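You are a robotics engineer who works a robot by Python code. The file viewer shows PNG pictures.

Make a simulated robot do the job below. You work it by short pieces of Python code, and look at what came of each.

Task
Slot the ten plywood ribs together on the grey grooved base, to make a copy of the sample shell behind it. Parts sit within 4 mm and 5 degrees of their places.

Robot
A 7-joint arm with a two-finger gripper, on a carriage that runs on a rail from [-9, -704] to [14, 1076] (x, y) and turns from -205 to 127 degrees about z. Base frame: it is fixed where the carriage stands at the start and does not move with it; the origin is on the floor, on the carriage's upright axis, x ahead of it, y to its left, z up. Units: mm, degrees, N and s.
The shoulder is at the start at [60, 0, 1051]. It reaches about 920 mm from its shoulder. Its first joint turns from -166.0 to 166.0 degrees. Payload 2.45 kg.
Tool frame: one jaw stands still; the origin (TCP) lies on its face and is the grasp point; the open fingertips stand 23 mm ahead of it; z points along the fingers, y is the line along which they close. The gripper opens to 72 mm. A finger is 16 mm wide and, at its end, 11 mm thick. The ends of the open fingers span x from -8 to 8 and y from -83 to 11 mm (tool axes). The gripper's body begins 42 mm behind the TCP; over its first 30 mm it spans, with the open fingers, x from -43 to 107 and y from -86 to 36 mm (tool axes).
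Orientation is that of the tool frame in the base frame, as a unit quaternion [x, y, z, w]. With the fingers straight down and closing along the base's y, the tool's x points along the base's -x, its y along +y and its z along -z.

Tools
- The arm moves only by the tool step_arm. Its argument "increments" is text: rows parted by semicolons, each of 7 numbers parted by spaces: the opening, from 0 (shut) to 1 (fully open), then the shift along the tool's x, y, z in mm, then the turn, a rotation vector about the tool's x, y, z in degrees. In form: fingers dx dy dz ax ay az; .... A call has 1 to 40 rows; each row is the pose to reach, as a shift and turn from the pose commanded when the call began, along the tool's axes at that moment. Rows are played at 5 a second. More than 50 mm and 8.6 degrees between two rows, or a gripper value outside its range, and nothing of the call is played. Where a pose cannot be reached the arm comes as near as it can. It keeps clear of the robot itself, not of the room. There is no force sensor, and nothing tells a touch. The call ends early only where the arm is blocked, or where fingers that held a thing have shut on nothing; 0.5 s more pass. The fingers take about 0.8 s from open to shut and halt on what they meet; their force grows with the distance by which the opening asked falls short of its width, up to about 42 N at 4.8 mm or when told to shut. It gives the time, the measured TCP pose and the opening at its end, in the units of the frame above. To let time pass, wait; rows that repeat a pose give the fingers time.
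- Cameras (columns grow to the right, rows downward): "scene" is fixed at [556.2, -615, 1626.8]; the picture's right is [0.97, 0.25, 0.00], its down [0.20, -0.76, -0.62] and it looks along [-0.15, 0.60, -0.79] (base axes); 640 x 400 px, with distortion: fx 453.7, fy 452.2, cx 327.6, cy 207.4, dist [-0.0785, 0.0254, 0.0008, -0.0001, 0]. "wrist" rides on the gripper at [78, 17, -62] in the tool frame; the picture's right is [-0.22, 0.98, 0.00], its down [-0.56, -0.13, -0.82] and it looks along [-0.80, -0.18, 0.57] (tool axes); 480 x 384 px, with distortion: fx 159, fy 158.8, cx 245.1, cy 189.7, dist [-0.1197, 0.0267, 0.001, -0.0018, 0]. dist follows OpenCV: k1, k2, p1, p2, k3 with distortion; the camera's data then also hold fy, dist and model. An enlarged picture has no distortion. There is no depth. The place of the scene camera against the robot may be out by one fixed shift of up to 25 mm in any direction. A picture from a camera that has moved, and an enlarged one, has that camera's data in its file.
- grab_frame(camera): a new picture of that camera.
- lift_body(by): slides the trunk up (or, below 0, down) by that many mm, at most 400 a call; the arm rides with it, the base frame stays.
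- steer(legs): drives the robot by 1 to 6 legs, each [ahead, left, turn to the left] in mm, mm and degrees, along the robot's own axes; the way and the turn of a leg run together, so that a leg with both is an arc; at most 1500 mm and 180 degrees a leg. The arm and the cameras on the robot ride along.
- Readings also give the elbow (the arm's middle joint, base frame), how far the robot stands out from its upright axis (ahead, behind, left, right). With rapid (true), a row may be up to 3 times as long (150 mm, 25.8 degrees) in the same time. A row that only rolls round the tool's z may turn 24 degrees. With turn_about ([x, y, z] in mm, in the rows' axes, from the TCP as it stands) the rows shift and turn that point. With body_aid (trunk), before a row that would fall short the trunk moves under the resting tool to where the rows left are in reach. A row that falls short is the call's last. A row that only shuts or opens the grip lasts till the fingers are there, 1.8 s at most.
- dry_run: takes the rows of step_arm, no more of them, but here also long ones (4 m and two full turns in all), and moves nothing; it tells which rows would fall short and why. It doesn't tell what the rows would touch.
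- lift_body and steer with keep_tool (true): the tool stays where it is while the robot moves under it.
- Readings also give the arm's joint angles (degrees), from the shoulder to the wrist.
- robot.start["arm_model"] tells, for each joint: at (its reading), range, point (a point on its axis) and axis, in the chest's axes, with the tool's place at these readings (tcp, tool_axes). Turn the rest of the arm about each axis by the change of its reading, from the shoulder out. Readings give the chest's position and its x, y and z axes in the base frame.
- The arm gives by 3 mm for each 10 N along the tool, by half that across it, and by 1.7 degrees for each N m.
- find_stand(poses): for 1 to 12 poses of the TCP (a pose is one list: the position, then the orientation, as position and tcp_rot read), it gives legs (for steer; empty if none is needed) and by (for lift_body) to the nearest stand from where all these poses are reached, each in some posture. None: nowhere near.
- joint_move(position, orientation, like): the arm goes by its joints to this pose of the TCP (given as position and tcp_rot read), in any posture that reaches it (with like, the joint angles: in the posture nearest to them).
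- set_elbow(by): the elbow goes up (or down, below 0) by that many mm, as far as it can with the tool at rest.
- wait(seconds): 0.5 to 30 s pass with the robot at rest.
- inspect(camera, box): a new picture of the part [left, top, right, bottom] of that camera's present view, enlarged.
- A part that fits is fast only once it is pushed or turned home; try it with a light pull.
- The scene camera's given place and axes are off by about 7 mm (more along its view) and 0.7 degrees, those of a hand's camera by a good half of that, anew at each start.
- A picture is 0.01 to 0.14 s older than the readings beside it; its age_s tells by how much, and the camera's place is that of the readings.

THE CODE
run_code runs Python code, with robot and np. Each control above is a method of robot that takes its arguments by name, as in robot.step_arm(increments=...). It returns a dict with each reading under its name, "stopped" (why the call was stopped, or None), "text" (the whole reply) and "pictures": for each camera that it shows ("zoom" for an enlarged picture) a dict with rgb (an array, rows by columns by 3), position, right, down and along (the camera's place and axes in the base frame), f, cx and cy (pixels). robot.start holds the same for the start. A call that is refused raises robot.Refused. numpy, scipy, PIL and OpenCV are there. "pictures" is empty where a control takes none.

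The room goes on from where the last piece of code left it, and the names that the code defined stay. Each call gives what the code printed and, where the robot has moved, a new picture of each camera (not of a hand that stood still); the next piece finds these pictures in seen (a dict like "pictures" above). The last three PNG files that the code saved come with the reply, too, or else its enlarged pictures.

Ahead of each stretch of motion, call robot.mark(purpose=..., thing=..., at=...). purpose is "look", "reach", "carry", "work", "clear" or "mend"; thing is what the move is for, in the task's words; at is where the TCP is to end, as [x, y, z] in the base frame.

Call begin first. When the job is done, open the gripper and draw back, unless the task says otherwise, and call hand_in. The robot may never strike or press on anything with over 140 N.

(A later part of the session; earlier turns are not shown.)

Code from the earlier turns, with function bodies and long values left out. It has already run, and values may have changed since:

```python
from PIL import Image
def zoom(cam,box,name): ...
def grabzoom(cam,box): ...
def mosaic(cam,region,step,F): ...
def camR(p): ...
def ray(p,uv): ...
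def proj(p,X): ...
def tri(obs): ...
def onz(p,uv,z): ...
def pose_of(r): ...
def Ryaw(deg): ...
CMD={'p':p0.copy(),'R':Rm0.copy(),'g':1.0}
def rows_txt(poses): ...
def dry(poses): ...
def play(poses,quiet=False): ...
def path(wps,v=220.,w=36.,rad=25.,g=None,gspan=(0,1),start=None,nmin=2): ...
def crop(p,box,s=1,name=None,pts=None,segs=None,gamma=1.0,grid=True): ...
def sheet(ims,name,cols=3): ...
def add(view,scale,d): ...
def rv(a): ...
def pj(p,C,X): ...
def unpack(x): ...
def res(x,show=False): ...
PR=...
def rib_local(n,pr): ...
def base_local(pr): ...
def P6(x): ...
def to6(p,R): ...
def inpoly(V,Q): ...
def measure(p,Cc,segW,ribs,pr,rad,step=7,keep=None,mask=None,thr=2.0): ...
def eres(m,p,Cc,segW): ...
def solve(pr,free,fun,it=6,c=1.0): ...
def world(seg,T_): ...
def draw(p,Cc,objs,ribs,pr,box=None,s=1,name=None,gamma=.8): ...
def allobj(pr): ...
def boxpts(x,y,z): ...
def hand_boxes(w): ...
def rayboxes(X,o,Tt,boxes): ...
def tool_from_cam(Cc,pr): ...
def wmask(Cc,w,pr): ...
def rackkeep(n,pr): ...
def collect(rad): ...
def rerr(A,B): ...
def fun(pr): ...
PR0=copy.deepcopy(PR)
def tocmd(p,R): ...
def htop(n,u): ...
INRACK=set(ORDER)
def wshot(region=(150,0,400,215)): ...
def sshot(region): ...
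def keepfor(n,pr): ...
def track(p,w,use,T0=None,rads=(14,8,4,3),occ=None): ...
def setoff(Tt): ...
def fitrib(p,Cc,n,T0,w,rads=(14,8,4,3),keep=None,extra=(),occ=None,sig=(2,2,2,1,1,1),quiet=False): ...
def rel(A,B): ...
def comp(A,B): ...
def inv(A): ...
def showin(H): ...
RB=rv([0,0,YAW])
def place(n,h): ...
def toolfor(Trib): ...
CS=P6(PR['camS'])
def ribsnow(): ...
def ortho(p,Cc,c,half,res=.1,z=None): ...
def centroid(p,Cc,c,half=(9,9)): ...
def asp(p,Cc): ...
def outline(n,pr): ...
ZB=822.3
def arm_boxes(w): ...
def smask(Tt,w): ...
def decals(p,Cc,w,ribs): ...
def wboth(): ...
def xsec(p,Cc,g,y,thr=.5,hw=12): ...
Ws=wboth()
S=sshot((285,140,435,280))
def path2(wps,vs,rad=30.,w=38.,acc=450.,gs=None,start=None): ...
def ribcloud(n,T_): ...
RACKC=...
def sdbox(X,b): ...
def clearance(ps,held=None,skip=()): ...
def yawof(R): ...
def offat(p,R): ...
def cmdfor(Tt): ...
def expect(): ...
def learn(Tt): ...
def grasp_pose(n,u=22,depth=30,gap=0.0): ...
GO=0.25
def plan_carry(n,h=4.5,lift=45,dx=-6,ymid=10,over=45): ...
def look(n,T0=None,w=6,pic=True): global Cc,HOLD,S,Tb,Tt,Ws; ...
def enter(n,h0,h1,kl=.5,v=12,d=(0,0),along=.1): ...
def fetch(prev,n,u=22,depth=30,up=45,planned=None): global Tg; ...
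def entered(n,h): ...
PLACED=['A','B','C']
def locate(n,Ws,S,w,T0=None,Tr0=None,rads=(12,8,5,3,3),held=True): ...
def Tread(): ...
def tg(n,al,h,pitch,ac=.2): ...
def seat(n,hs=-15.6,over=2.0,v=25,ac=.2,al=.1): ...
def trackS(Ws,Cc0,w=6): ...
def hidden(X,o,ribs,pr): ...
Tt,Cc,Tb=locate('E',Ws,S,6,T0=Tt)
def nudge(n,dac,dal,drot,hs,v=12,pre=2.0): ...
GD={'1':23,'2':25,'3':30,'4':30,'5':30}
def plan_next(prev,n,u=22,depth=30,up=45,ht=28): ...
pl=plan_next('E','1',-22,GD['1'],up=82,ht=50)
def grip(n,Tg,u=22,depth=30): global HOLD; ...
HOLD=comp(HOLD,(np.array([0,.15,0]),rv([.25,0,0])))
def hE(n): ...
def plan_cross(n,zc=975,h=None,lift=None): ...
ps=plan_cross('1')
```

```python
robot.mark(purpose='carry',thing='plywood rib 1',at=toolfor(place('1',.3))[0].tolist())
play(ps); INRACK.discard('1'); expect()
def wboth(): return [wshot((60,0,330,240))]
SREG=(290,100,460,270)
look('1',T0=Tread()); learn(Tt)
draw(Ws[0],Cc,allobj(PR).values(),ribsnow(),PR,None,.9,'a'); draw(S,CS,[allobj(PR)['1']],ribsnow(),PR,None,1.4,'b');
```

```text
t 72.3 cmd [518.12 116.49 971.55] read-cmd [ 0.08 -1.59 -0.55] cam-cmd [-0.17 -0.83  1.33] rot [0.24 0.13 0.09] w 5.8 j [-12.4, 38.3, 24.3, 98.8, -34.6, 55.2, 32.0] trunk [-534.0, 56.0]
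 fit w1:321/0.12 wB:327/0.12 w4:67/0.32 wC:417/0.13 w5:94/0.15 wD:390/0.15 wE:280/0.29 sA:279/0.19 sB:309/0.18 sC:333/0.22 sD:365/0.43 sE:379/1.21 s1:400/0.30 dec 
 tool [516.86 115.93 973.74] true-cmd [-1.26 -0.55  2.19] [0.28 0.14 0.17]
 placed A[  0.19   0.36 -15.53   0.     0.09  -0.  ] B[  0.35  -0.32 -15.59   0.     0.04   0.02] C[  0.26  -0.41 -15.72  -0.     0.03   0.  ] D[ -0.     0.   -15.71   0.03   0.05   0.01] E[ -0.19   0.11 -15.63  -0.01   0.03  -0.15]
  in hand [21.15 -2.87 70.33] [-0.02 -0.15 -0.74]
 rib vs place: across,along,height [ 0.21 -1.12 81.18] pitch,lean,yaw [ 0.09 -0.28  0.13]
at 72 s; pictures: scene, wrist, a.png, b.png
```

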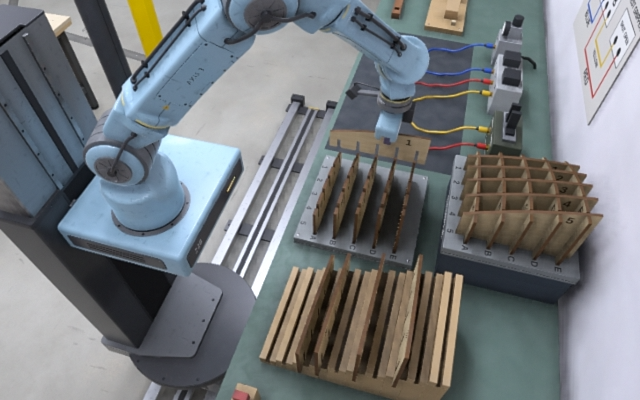

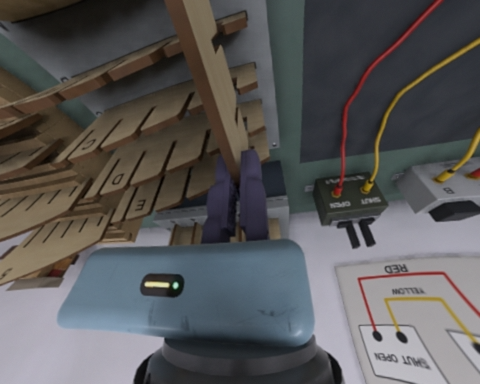

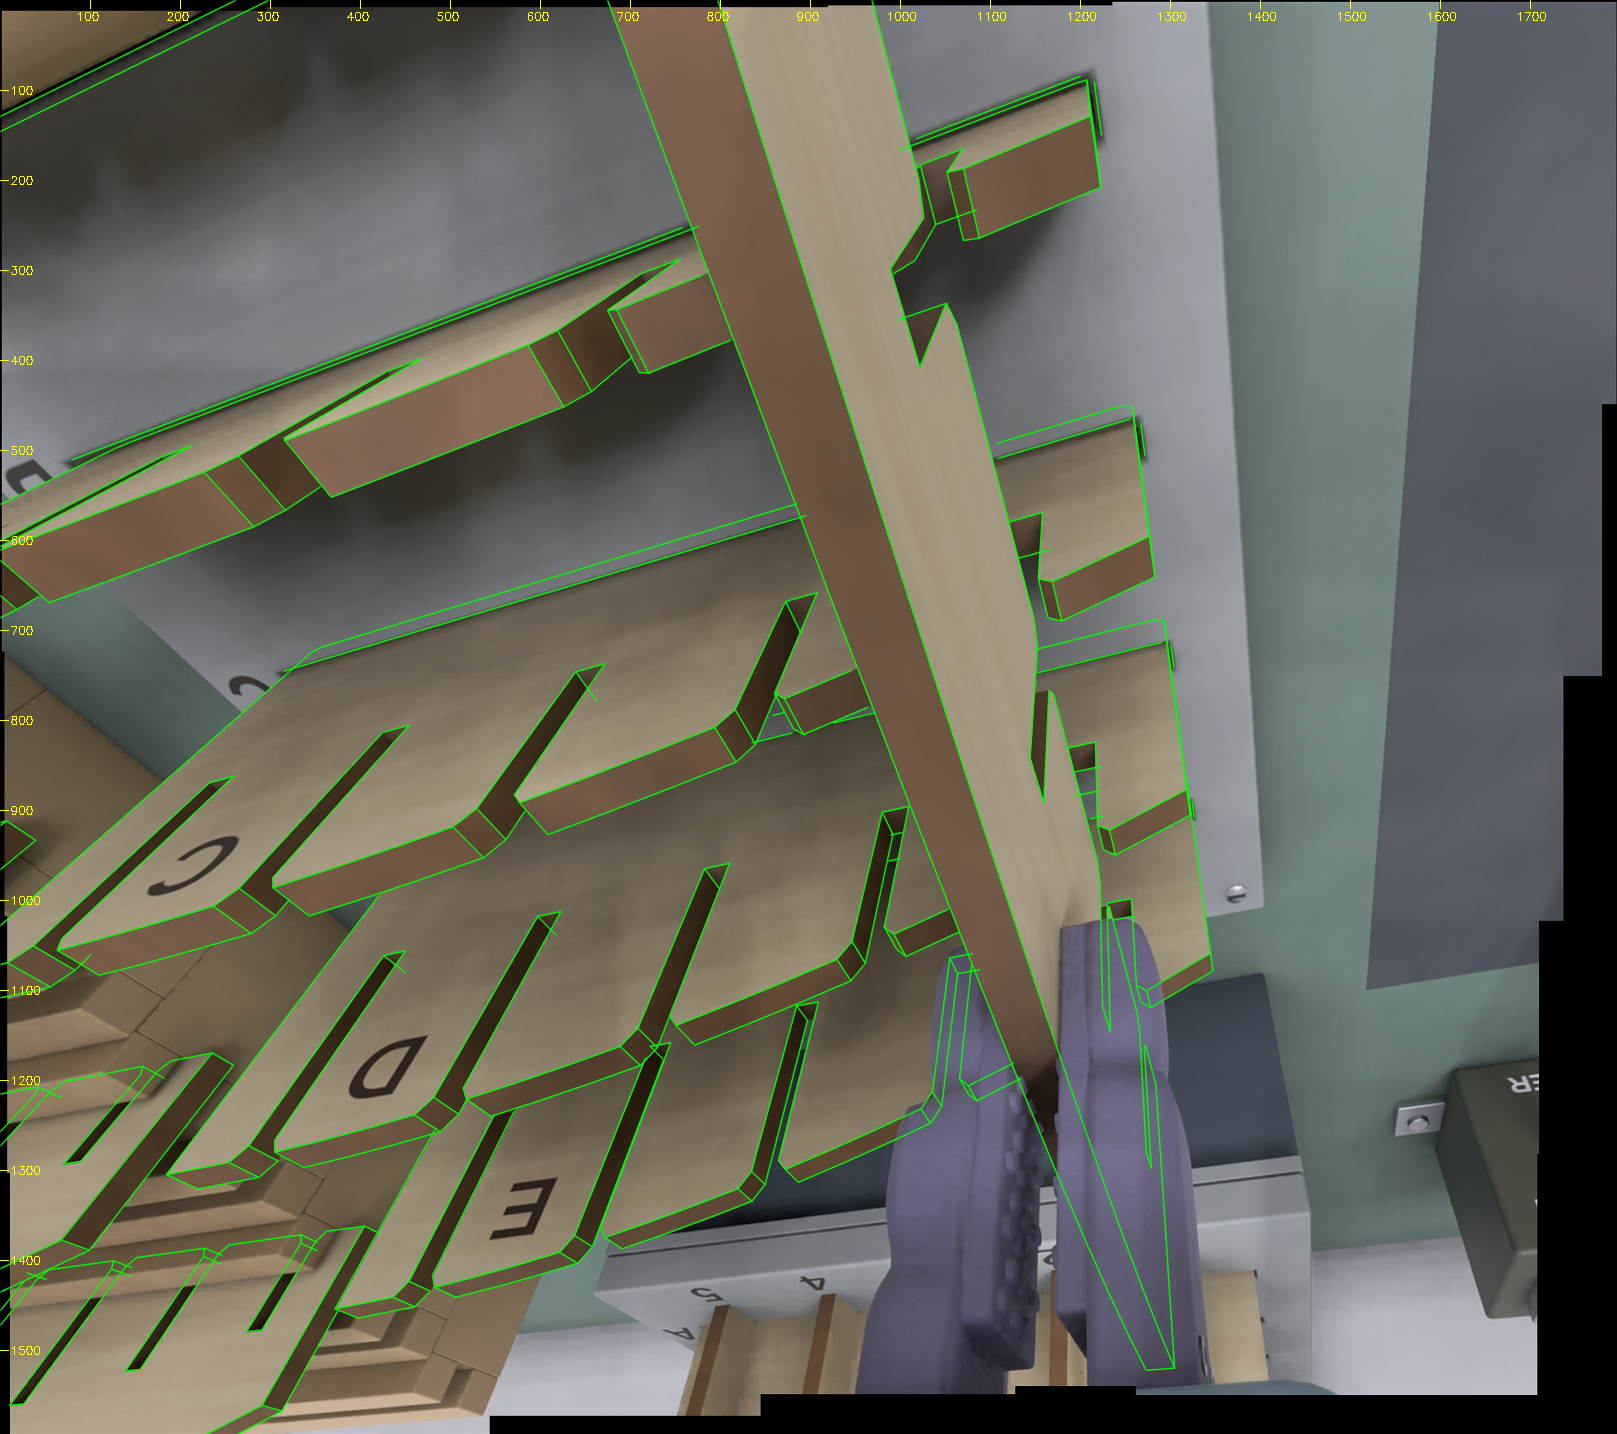

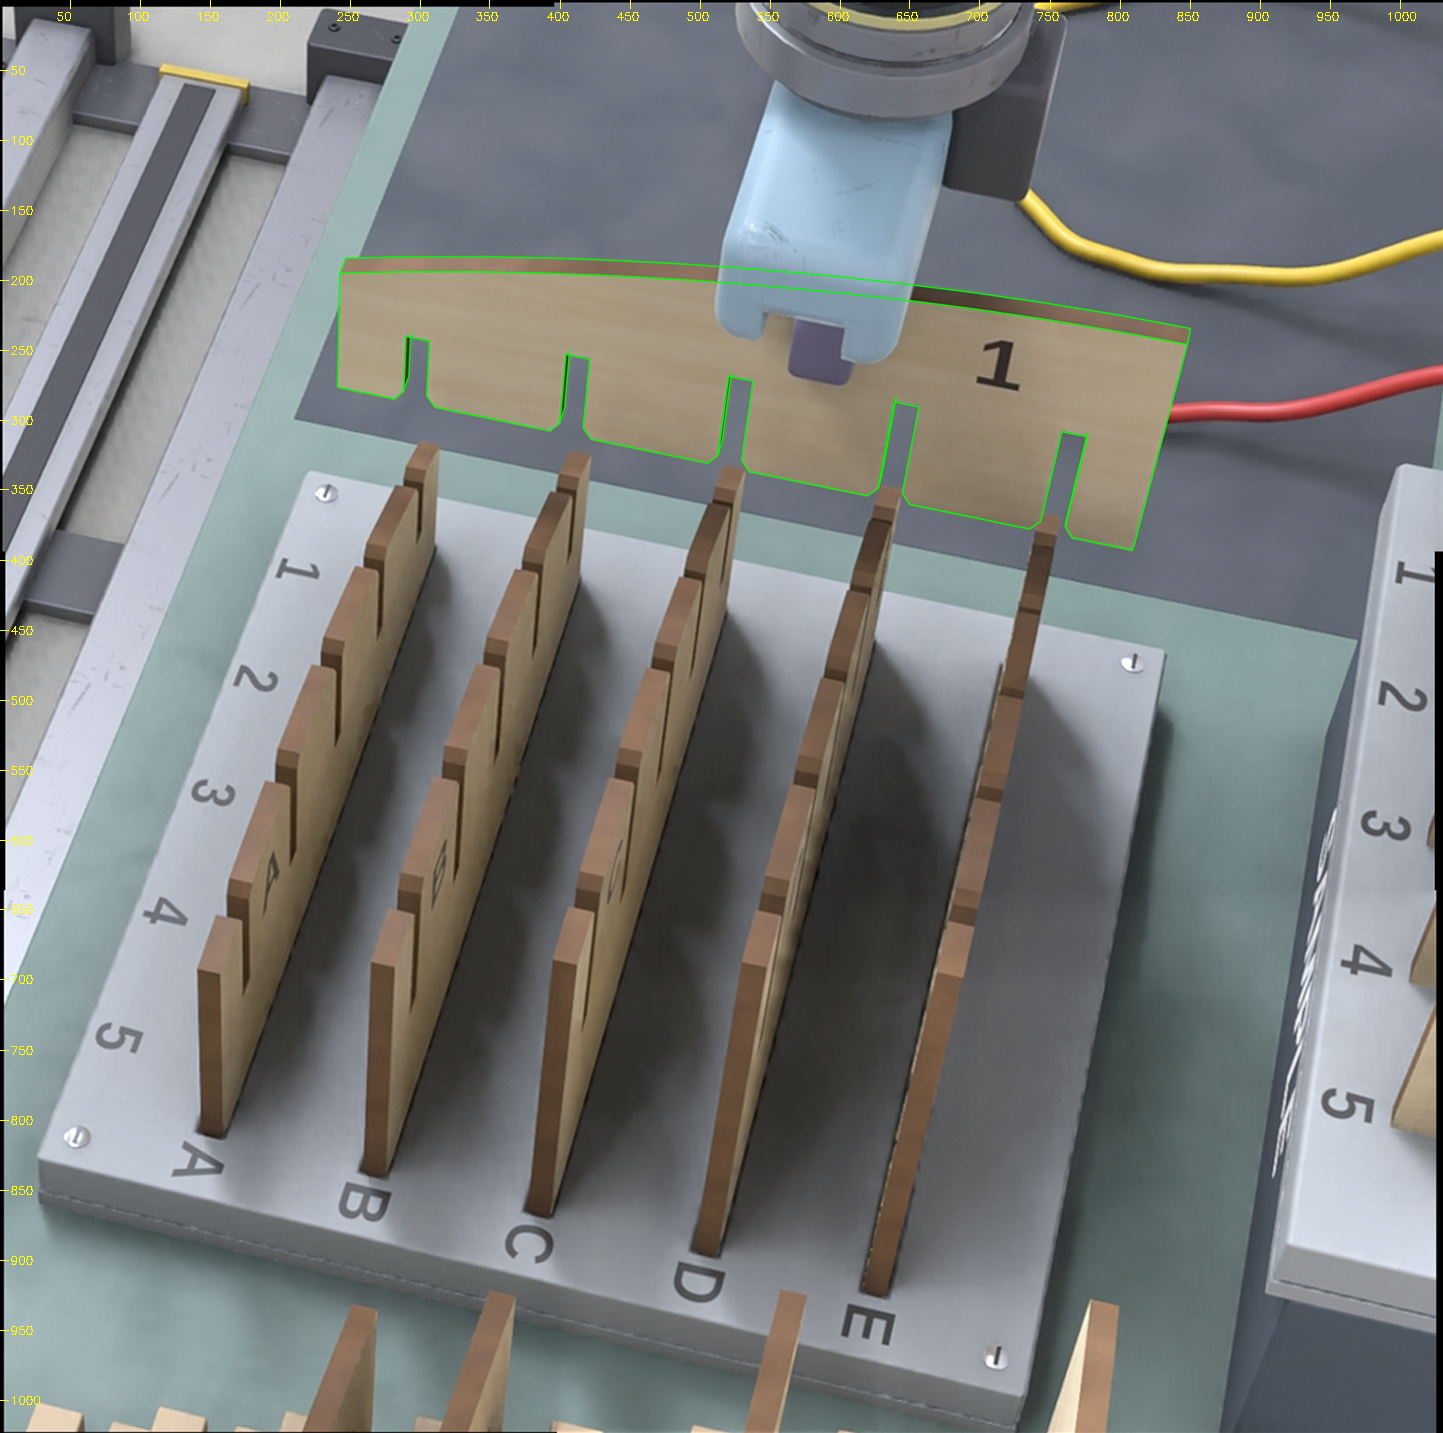

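```python
_measure0=measure
def measure(p,Cc,segW,ribs,pr,rad,step=7,keep=None,mask=None,thr=2.0):
    if p['f']>2000 and len(segW)>100:   # scene camera sees D and E edge-on: leave out their slots' upright edges
        d=segW[:,1]-segW[:,0]; c=segW.mean((0,1))
        if abs(c[0]-CS[0][0])<50 and np.ptp(segW[...,1])>200:
            bad=(np.abs(d[:,2])>15)&(segW[:,0,1]>segW[...,1].min()+8); k0=keep
            keep=lambda X,I: ~bad[I]&(k0(X,I) if k0 else True)
    return _measure0(p,Cc,segW,ribs,pr,rad,step,keep,mask,thr)
nudge('1',-.1,.8,[0,0,0],44,v=45); look('1',T0=Tread())
```

```text
t 73.9 cmd [517.32 116.39 934.37] read-cmd [ 0.88 -1.29 -0.07] cam-cmd [ 2.03 -2.44  1.21] rot [0.24 0.13 0.09] w 5.8 j [-13.5, 41.7, 22.6, 100.1, -34.8, 49.8, 35.1] trunk [-534.0, 56.0]
 fit w1:300/0.12 wB:137/0.57 w4:36/0.40 wC:429/0.16 w5:29/0.12 wD:442/0.15 wE:245/0.17 sA:262/0.19 sB:283/1.09 sC:314/0.29 sD:194/0.22 sE:196/0.48 s1:332/0.28 dec 
 tool [516.69 115.91 935.82] true-cmd [-0.63 -0.48  1.45] [0.23 0.17 0.16]
 placed A[  0.2    0.34 -15.53  -0.     0.09  -0.01] B[ -0.23  -0.25 -15.56  -0.     0.1    0.3 ] C[  0.2   -0.47 -15.64  -0.02   0.34  -0.  ] D[  0.09  -0.06 -15.67   0.01   0.02  -0.01] E[ -0.26   0.03 -15.56   0.01   0.11  -0.06]
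  in hand [21.15 -2.88 70.34] [-0.02 -0.13 -0.75]
 rib vs place: across,along,height [ 0.1  -0.91 43.26] pitch,lean,yaw [ 0.14 -0.23  0.13]
at 74 s; pictures: scene, wrist, b.png
```

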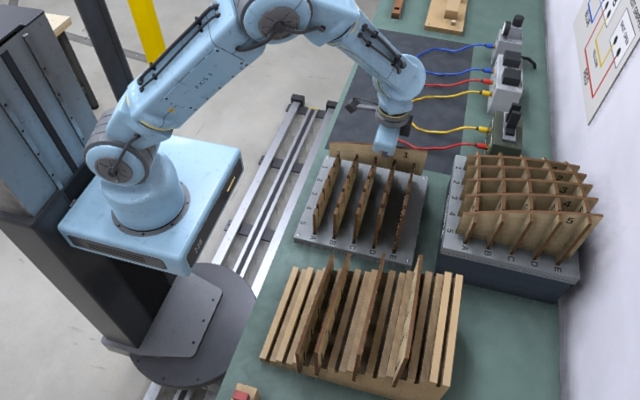

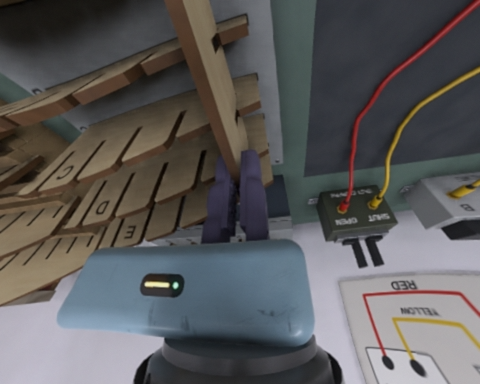

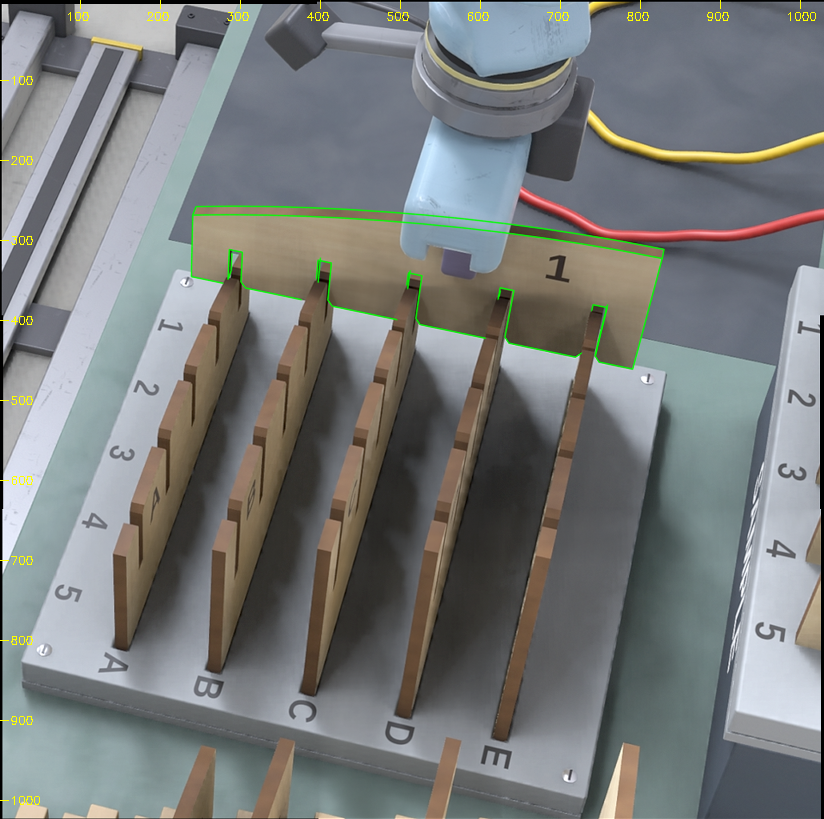

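```python
def reset_placed():
    for m in PLACED:
        if m.isalpha():
            e=to6(*rel(place(m,0),P6(PR['pose'+m]))); PR['pose'+m]=to6(*comp(place(m,-15.6),(np.array([.15,e[1],0]),rv([0,.05,0]))))
def scenefit(ms,rads=(4,3,2)):
    for m in ms:
        T_=fitrib(None,None,m,P6(PR['pose'+m]),6,rads=rads,keep=lambda X,I:X[:,2]>ZB+1,extra=[(S,CS,smask(Tt,6))],sig=(.2,.2,.02,.01,.5,.05),quiet=True); PR['pose'+m]=to6(*T_); print(m,to6(*rel(place(m,0),T_)),end=' ')
    print()
reset_placed(); scenefit('ABCDE')
Tt,Cc,Tb=locate('1',Ws,S,6,T0=Tt,rads=(6,4,3,3)); HOLD=rel(Tt,Tb)
draw(Ws[0],Cc,allobj(PR).values(),ribsnow(),PR,None,.8,'a');
```

```text
A [  0.18   0.41 -15.6   -0.     0.09  -0.  ] B [  0.29  -0.22 -15.6   -0.     0.09  -0.  ] C [  0.17  -0.48 -15.6   -0.     0.35  -0.  ] D [  0.04  -0.12 -15.6    0.     0.04   0.  ] E [ -0.15   0.01 -15.6    0.     0.02  -0.04] 
 fit w1:304/0.11 wB:325/0.13 w4:36/0.40 wC:429/0.16 w5:29/0.10 wD:442/0.15 wE:245/0.17 sA:262/0.19 sB:279/0.20 sC:314/0.27 sD:194/0.22 sE:196/0.48 s1:332/0.28 dec 
 tool [516.67 115.91 935.82] true-cmd [-0.65 -0.48  1.46] [0.23 0.17 0.17]
 placed A[  0.2    0.34 -15.53  -0.     0.09  -0.01] B[  0.36  -0.26 -15.55  -0.01   0.03   0.01] C[  0.19  -0.47 -15.64  -0.02   0.35  -0.  ] D[  0.08  -0.05 -15.67   0.01   0.03  -0.  ] E[ -0.26   0.03 -15.56   0.01   0.11  -0.06]
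  in hand [21.14 -2.89 70.35] [-0.02 -0.13 -0.76]
 rib vs place: across,along,height [ 0.1  -0.9  43.26] pitch,lean,yaw [ 0.14 -0.23  0.14]
at 74 s; pictures: a.png
```

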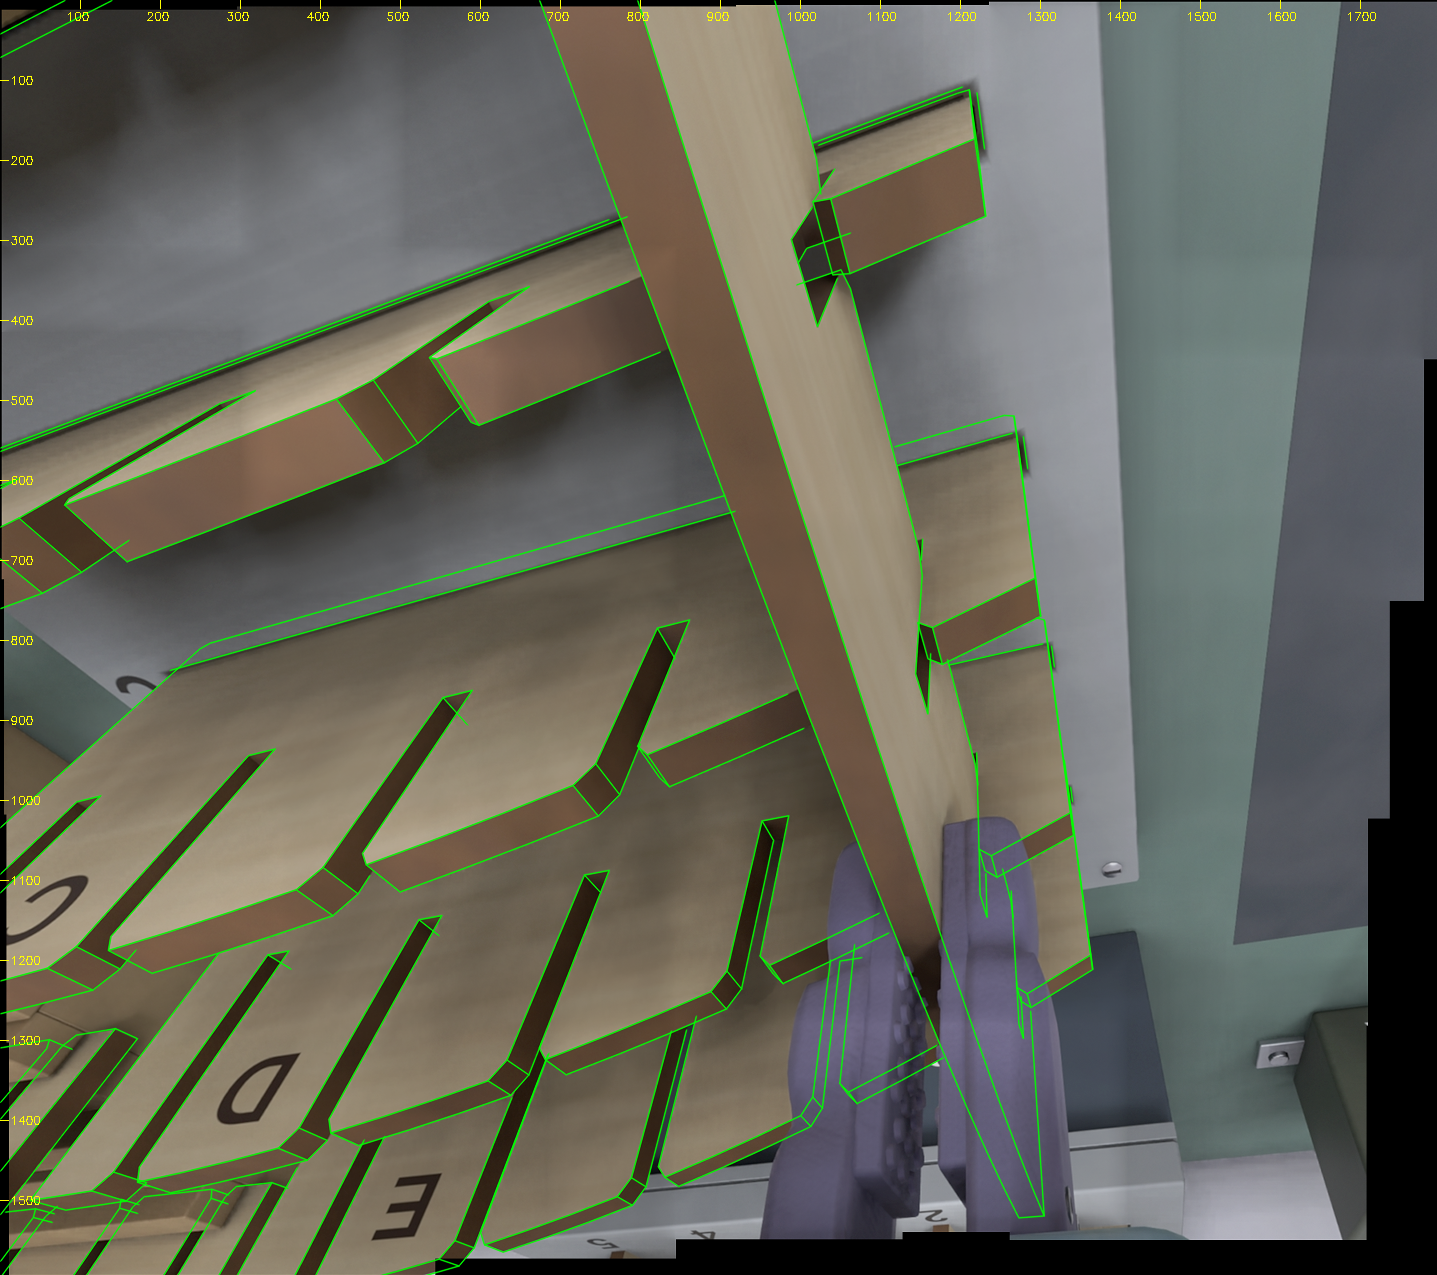

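```python
def look(n,T0=None,w=6):
    global Ws,S,Tt,Cc,Tb,HOLD
    Ws=wboth(); S=sshot(SREG); Tt=T0 or Tread()
    import io,contextlib
    with contextlib.redirect_stdout(io.StringIO()):
        Tt,Cc,Tb=locate(n,Ws,S,w,T0=Tt,rads=(14,10,6,4)); HOLD=rel(Tt,Tb); reset_placed(); scenefit('ABCDE')
    Tt,Cc,Tb=locate(n,Ws,S,w,T0=Tt,rads=(6,4,3)); HOLD=rel(Tt,Tb)
    draw(S,CS,[allobj(PR)[n]],ribsnow(),PR,None,.8,'b')
robot.mark(purpose='work',thing='plywood rib 1',at=toolfor(place('1',.3))[0].tolist())
nudge('1',-.15,.75,[0,0,0],17,v=28,pre=3); look('1')
```

```text
t 75.4 cmd [516.57 116.25 908.11] read-cmd [-1.27 -1.45  0.69] cam-cmd [ 0.08 -2.29 -0.63] rot [0.24 0.13 0.09] w 5.8 j [-14.5, 43.9, 21.3, 101.2, -34.9, 45.7, 37.5] trunk [-534.0, 56.0]
 fit w1:265/0.13 wB:321/0.12 wC:445/0.12 wD:389/0.14 wE:92/0.16 sA:243/0.18 sB:265/0.20 sC:274/0.16 sD:186/0.19 sE:179/0.18 s1:261/0.30 dec 
 tool [515.11 115.74 909.75] true-cmd [-1.45 -0.51  1.64] [0.21 0.13 0.15]
 placed A[  0.17  -0.01 -15.55   0.01  -0.38   0.06] B[  0.26  -0.28 -15.51   0.    -0.62   0.07] C[  0.11  -0.49 -15.64  -0.03  -0.4    0.05] D[ -0.03  -0.16 -15.61   0.01  -0.34   0.07] E[ -0.12  -0.11 -15.58   0.    -0.34  -0.  ]
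  in hand [21.2  -2.89 70.34] [-0.01 -0.13 -0.75]
 rib vs place: across,along,height [-0.1   0.66 17.18] pitch,lean,yaw [ 0.1  -0.21  0.12]
at 75 s; pictures: scene, wrist, b.png
```

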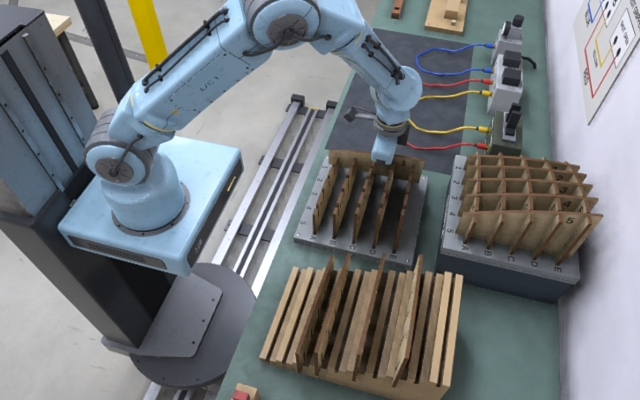

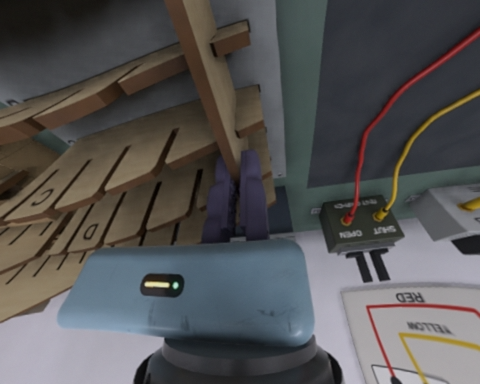

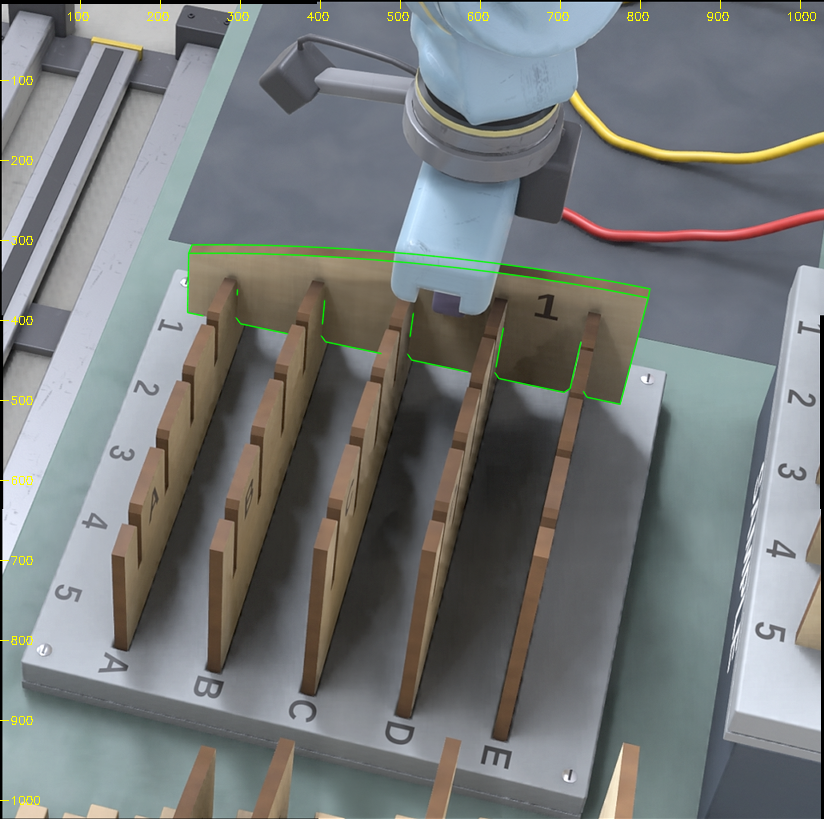

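```python
learn(Tt)
nudge('1',-.05,-.5,[0,0,0],-1.7,v=28,pre=3); look('1')
```

```text
t 76.6 cmd [517.07 116.19 889.22] read-cmd [ 0.43 -0.49  4.08] cam-cmd [-0.42 -0.54  2.35] rot [ 0.13  0.02 -0.02] w 5.8 j [-15.2, 45.6, 20.4, 101.3, -35.1, 43.6, 38.7] trunk [-534.0, 56.0]
 fit w1:220/0.11 wB:337/0.12 wC:456/0.13 wD:288/0.17 wE:55/0.10 sA:247/0.19 sB:277/0.19 sC:254/0.18 sD:192/0.23 sE:195/0.28 s1:196/0.26 dec 
 tool [515.36 116.09 893.16] true-cmd [-1.7  -0.1   3.94] [0.22 0.06 0.11]
 placed A[  0.1   -0.01 -15.55   0.01   0.06   0.11] B[  0.12  -0.2  -15.5   -0.     0.05   0.12] C[  0.07  -0.19 -15.65  -0.01   0.01   0.07] D[ -0.12  -0.05 -15.6    0.02   0.08   0.11] E[ -0.36  -0.07 -15.56   0.01   0.17   0.06]
  in hand [21.11 -2.91 70.39] [-0.01 -0.19 -0.74]
 rib vs place: across,along,height [0.25 0.24 0.53] pitch,lean,yaw [-0.04 -0.21  0.07]
at 77 s; pictures: scene, wrist, b.png
```

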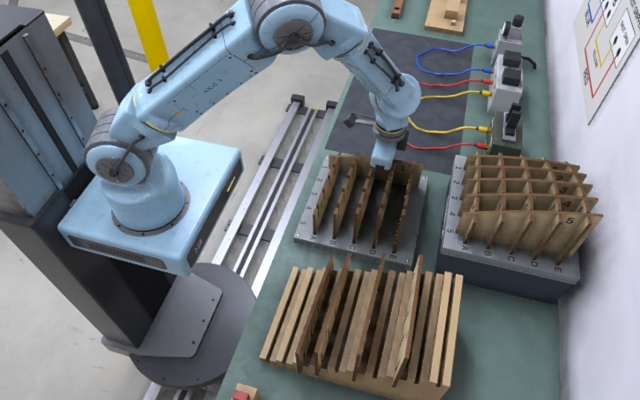

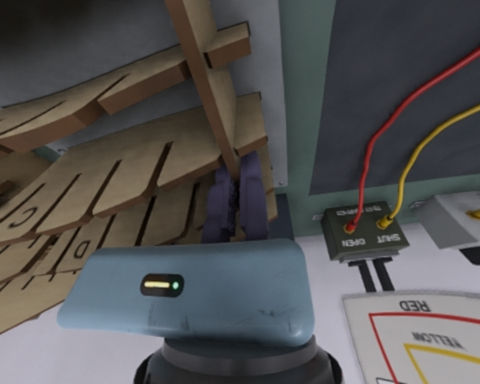

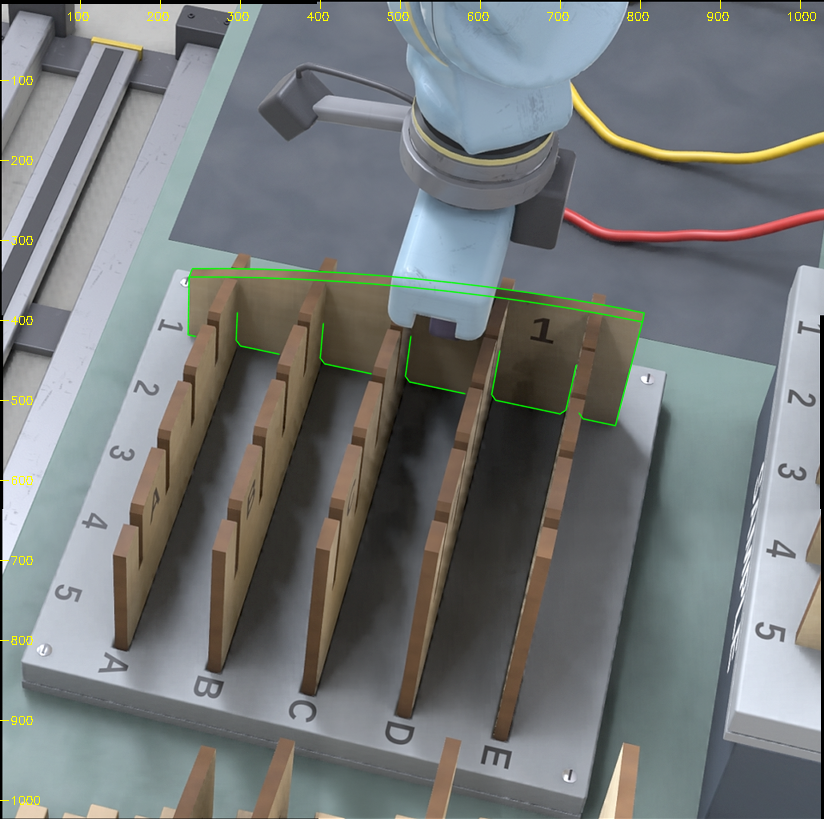

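```python
PLACED.append('1')
def minclear(ps,held=None,a=4,b=4):
    import io,contextlib
    f=io.StringIO()
    with contextlib.redirect_stdout(f): clearance(ps,held)
    v=[int(x.split(':')[0]) for x in f.getvalue().split()[1:]]; return min(v[a:-b])
pl=plan_next('1','2',-22,GD['2'],up=85,ht=42); m=minclear(pl[0]+pl[1],a=5,b=5); print(m)
if m>=14:
    fetch('1','2',-22,GD['2'],planned=pl)
    ps=plan_cross('2',zc=995); print(len(ps)); clearance(ps,'2'); dry(ps)
else: clearance(pl[0]+pl[1])
```

```text
18
clear -2:1/0 -1:1/0 0:1/0 1:1/0 15:D/1 37:D/1 49:D/1 46:D/1 40:D/0 36:D/0 34:D/0 34:D/0 42:C/0 50:3/0 39:3/0 29:3/0 18:3/0 10:3/0 2:2/0 1:2/0 1:2/0 1:2/0
t 77.5 cmd [517.08 117.19 892.22] read-cmd [-0.58  0.01  1.18] cam-cmd [-0.83 -0.84  0.55] rot [0.01 0.13 0.09] w 17.9 j [-15.3, 45.5, 20.4, 101.3, -35.1, 43.7, 38.8] trunk [-534.0, 56.0]
t 81.9 cmd [ 469.84 -295.13  919.62] read-cmd [-1.14 -0.17 -0.82] cam-cmd [-0.17 -1.63 -0.34] rot [-0.12 -0.22 -0.21] w 17.9 j [20.9, 33.3, 0.3, 119.0, -8.6, 32.0, 62.5] trunk [-534.0, 56.0]
track n 642 med 0.21 in 0.93 tool [ 470.74 -295.29  919.38] true-cmd [ 0.9  -0.16 -0.23] [-0.08 -0.27 -0.08]
err [ 2.16  0.81 -0.54] [-0.12 -0.21  0.01]
t 83.0 cmd [ 467.89 -295.11  919.62] read-cmd [-0.49 -0.49  0.88] cam-cmd [-0.92 -0.84 -0.02] rot [-0.13 -0.3  -0.2 ] w 6.0 j [20.9, 33.0, 0.3, 119.4, -8.6, 31.9, 62.5] trunk [-534.0, 56.0]
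track n 609 med 0.56 in 0.68 tool [ 468.26 -294.97  919.2 ] true-cmd [ 0.38  0.14 -0.41] [-0.16 -0.39 -0.18]
rib 2 n [288] med 0.15 in 0.98 [ 466.05 -273.72  833.7    -0.02   -0.17   -0.4 ] sd [0.04 0.05 0.11 0.05 0.04 0.02]
  in hand [21.48 -3.01 85.42] [ 0.08  0.18 -0.72]
  moved [ 0.03  0.36 -0.78 -0.01 -0.21 -0.05]
20
clear 0:rack/rib 9:rack/rib 13:3/0 22:3/rib 14:3/rib 18:3/rib 34:3/rib 37:4/rib 35:4/rib 40:4/rib 51:D/rib 37:E/rib 38:E/rib 45:E/rib 51:E/rib 39:E/rib 21:E/rib 9:E/rib 5:E/rib 3:E/rib
every row is in reach
at 83 s; pictures: scene, wrist, a.png
```

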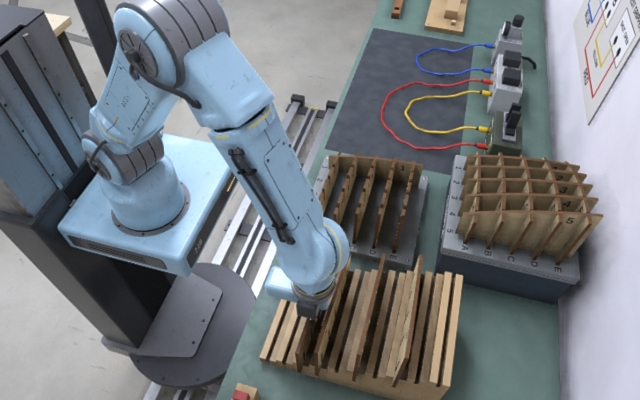

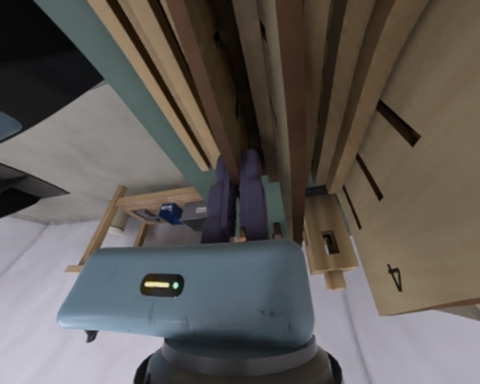

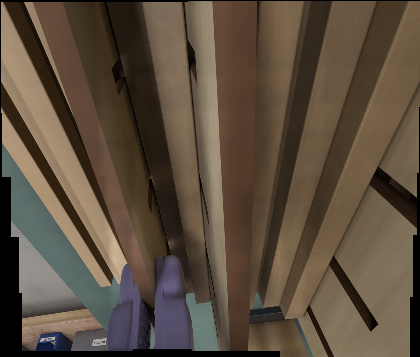

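```python
def plan_cross(n,zc=975,r0=70,h=None,zb=None):
    h=hE(n)+5 if h is None else h
    tp,tR=cmdfor(toolfor(comp(place(n,h),(np.array([-.1,-.1,0]),np.eye(3))))); c,Rc=CMD['p'],CMD['R']; zt=zc+HOLD[0][2]
    a=np.r_[c[:2],zt]; b=np.r_[tp[:2],max((zb or zc-15)+HOLD[0][2],tp[2]+35)]
    return path2([(a,Rc),(b,tR),(tp+[0,0,6],tR),(tp,tR)],[150,220,90,15],rad=[(r0,60),(60,b[2]-tp[2]-14),2],w=40)
ps=plan_cross('2',zc=995); clearance(ps,'2'); assert minclear(ps,'2',3,4)>=18
robot.mark(purpose='carry',thing='plywood rib 2',at=toolfor(place('2',.3))[0].tolist())
play(ps); INRACK.discard('2'); expect(); look('2'); learn(Tt)
```

```text
clear 0:rack/rib 7:rack/rib 13:3/0 26:3/0 24:3/rib 22:3/rib 32:3/rib 40:3/rib 38:4/rib 35:4/rib 38:4/rib 48:4/rib 32:E/rib 30:E/rib 34:E/rib 39:E/rib 36:E/rib 20:E/rib 9:E/rib 5:E/rib 3:E/rib
t 87.7 cmd [ 516.52   72.5  1006.72] read-cmd [-0.92  0.1   0.58] cam-cmd [-0.46  0.54  0.33] rot [ 0.03  0.07 -0.32] w 6.0 j [-7.4, 32.8, 24.8, 102.0, -33.0, 57.2, 26.6] trunk [-534.0, 56.0]
 fit w1:189/0.14 wA:33/0.12 w2:335/0.12 w3:70/0.19 wB:386/0.12 w4:138/0.21 wC:336/0.12 w5:184/0.17 wD:298/0.12 wE:239/0.16 sA:242/0.21 sB:262/0.19 sC:288/0.19 sD:184/0.23 sE:195/0.37 s1:108/0.26 s2:489/0.27 dec 
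 tool [ 514.98   72.82 1007.43] true-cmd [-1.54  0.31  0.71] [ 0.16  0.08 -0.17]
 placed A[  0.18  -0.11 -15.49   0.     0.01   0.12] B[  0.08  -0.09 -15.59   0.     0.04   0.13] C[ -0.01  -0.09 -15.7   -0.01   0.03   0.1 ] D[ -0.01   0.   -15.73   0.01   0.02   0.1 ] E[ -0.28   0.05 -15.68   0.02   0.1    0.03] 1[-0.26  0.37  0.4  -0.02 -0.06  0.05]
  in hand [21.46 -2.91 85.67] [-0.04  0.09 -0.8 ]
 rib vs place: across,along,height [ 0.88  0.21 99.38] pitch,lean,yaw [-0.13 -0.06 -0.2 ]
at 88 s; pictures: scene, wrist, b.png
```

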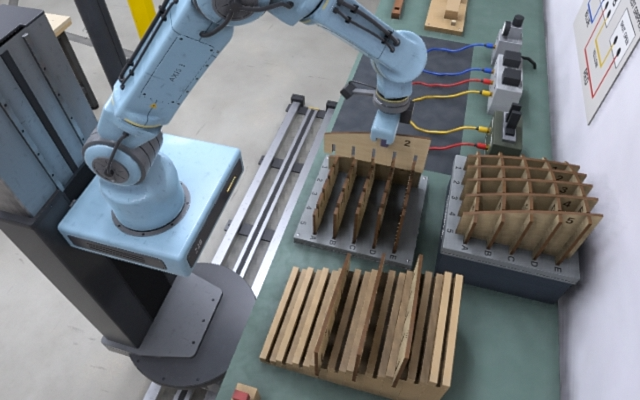

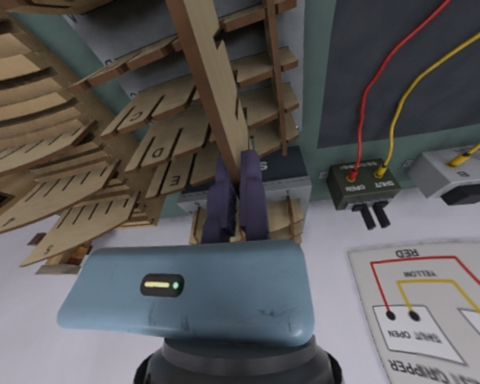

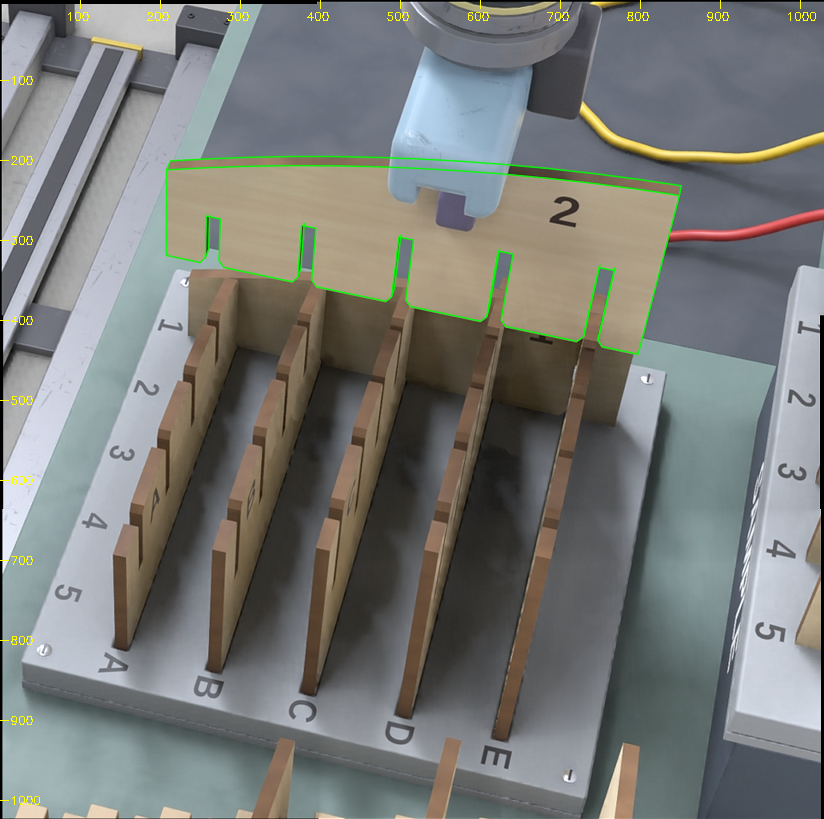

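```python
nudge('2',-.85,0,[.03,0,.12],hE('2')/2+6,v=50); look('2'); learn(Tt)
```

```text
t 89.3 cmd [516.56  71.7  961.17] read-cmd [-0.66 -0.6   0.83] cam-cmd [-1.09 -1.39  0.74] rot [-0.08  0.04  0.02] w 6.0 j [-8.6, 36.6, 23.0, 104.5, -33.4, 49.8, 30.3] trunk [-534.0, 56.0]
 fit w1:213/0.12 w2:302/0.11 w3:30/0.26 wB:433/0.12 w4:114/0.28 wC:443/0.11 w5:113/0.15 wD:380/0.14 wE:247/0.17 sA:222/0.17 sB:237/0.20 sC:266/0.21 sD:174/0.22 sE:178/0.35 s2:363/0.34 dec 
 tool [514.66  71.99 962.46] true-cmd [-1.9   0.29  1.28] [ 0.18 -0.    0.23]
 placed A[  0.09  -0.03 -15.55   0.    -0.02   0.09] B[  0.07  -0.19 -15.57  -0.     0.04   0.14] C[  0.01  -0.13 -15.71  -0.02   0.03   0.1 ] D[ -0.04  -0.01 -15.72   0.01   0.03   0.1 ] E[ -0.25   0.01 -15.66   0.02   0.09   0.02] 1[-0.3   0.45  0.42 -0.01 -0.05  0.05]
  in hand [21.43 -2.92 85.6 ] [-0.02  0.09 -0.8 ]
 rib vs place: across,along,height [-0.13  0.41 54.45] pitch,lean,yaw [-0.18 -0.05  0.33]
at 89 s; pictures: scene, wrist, b.png
```

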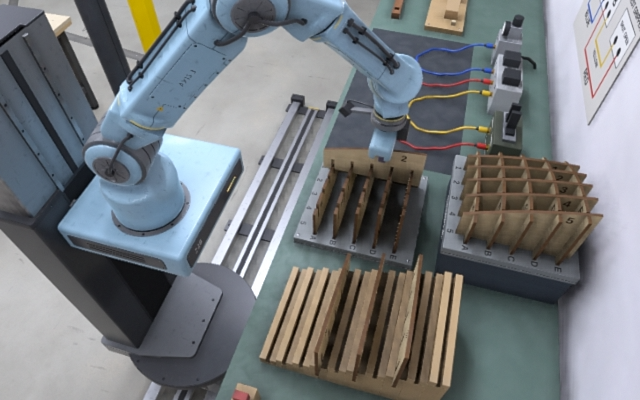

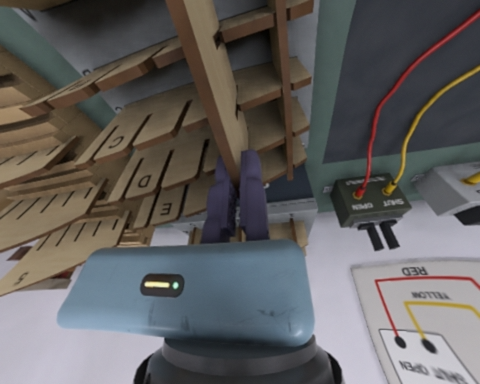

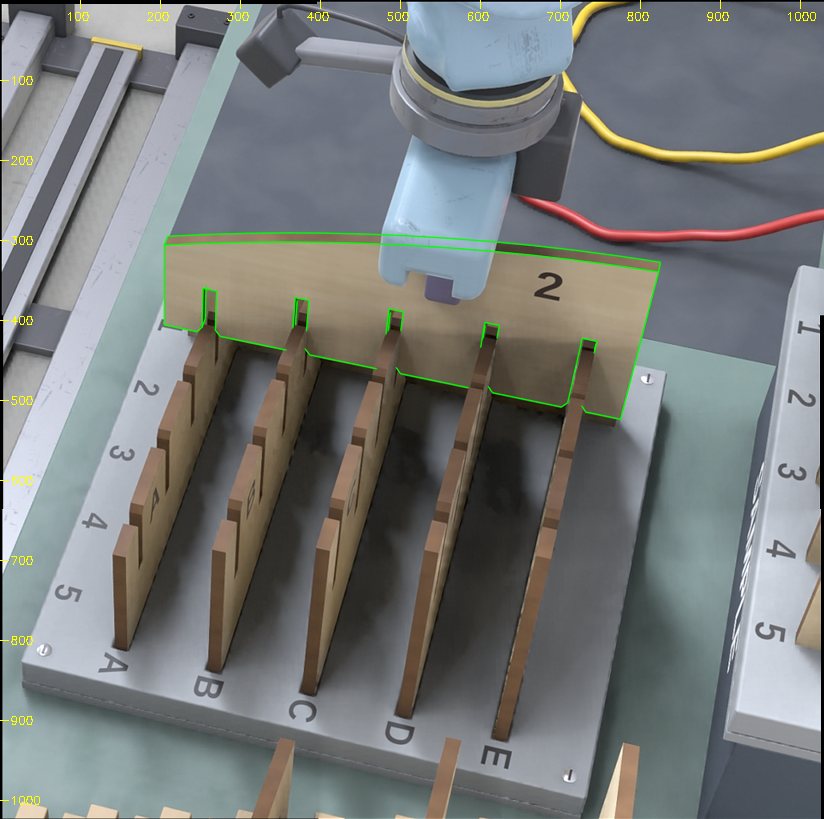

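```python
robot.mark(purpose='work',thing='plywood rib 2',at=toolfor(place('2',.3))[0].tolist())
nudge('2',.05,-.25,[.1,0,-.17],-1.6,v=32,pre=2); look('2')
```

```text
t 91.6 cmd [516.97  71.68 905.09] read-cmd [-1.37 -0.08  2.41] cam-cmd [0.24 0.49 2.59] rot [-0.08  0.17 -0.16] w 6.0 j [-9.9, 42.2, 21.3, 105.7, -35.4, 42.5, 36.3] trunk [-534.0, 56.0]
 fit w1:250/0.17 w2:221/0.09 wB:448/0.11 w4:54/0.51 wC:562/0.11 wD:332/0.13 wE:69/0.10 sA:238/0.19 sB:265/0.18 sC:210/0.16 sD:177/0.21 sE:187/0.36 s1:128/0.19 s2:208/0.29 dec 
 tool [514.92  72.29 908.57] true-cmd [-2.05  0.6   3.48] [ 0.14  0.03 -0.08]
 placed A[  0.05   0.23 -15.54   0.    -0.14   0.07] B[  0.08   0.06 -15.57  -0.01  -0.16   0.1 ] C[  0.09  -0.06 -15.7   -0.01  -0.12   0.08] D[  0.02  -0.15 -15.65   0.03  -0.14   0.07] E[ -0.34  -0.27 -15.6    0.02   0.11   0.04] 1[-0.29  0.41  0.45 -0.01  0.05  0.01]
  in hand [21.49 -2.97 85.63] [-0.01  0.17 -0.83]
 rib vs place: across,along,height [0.24 0.43 0.59] pitch,lean,yaw [ 0.04 -0.01 -0.13]
at 92 s; pictures: scene, wrist, b.png
```

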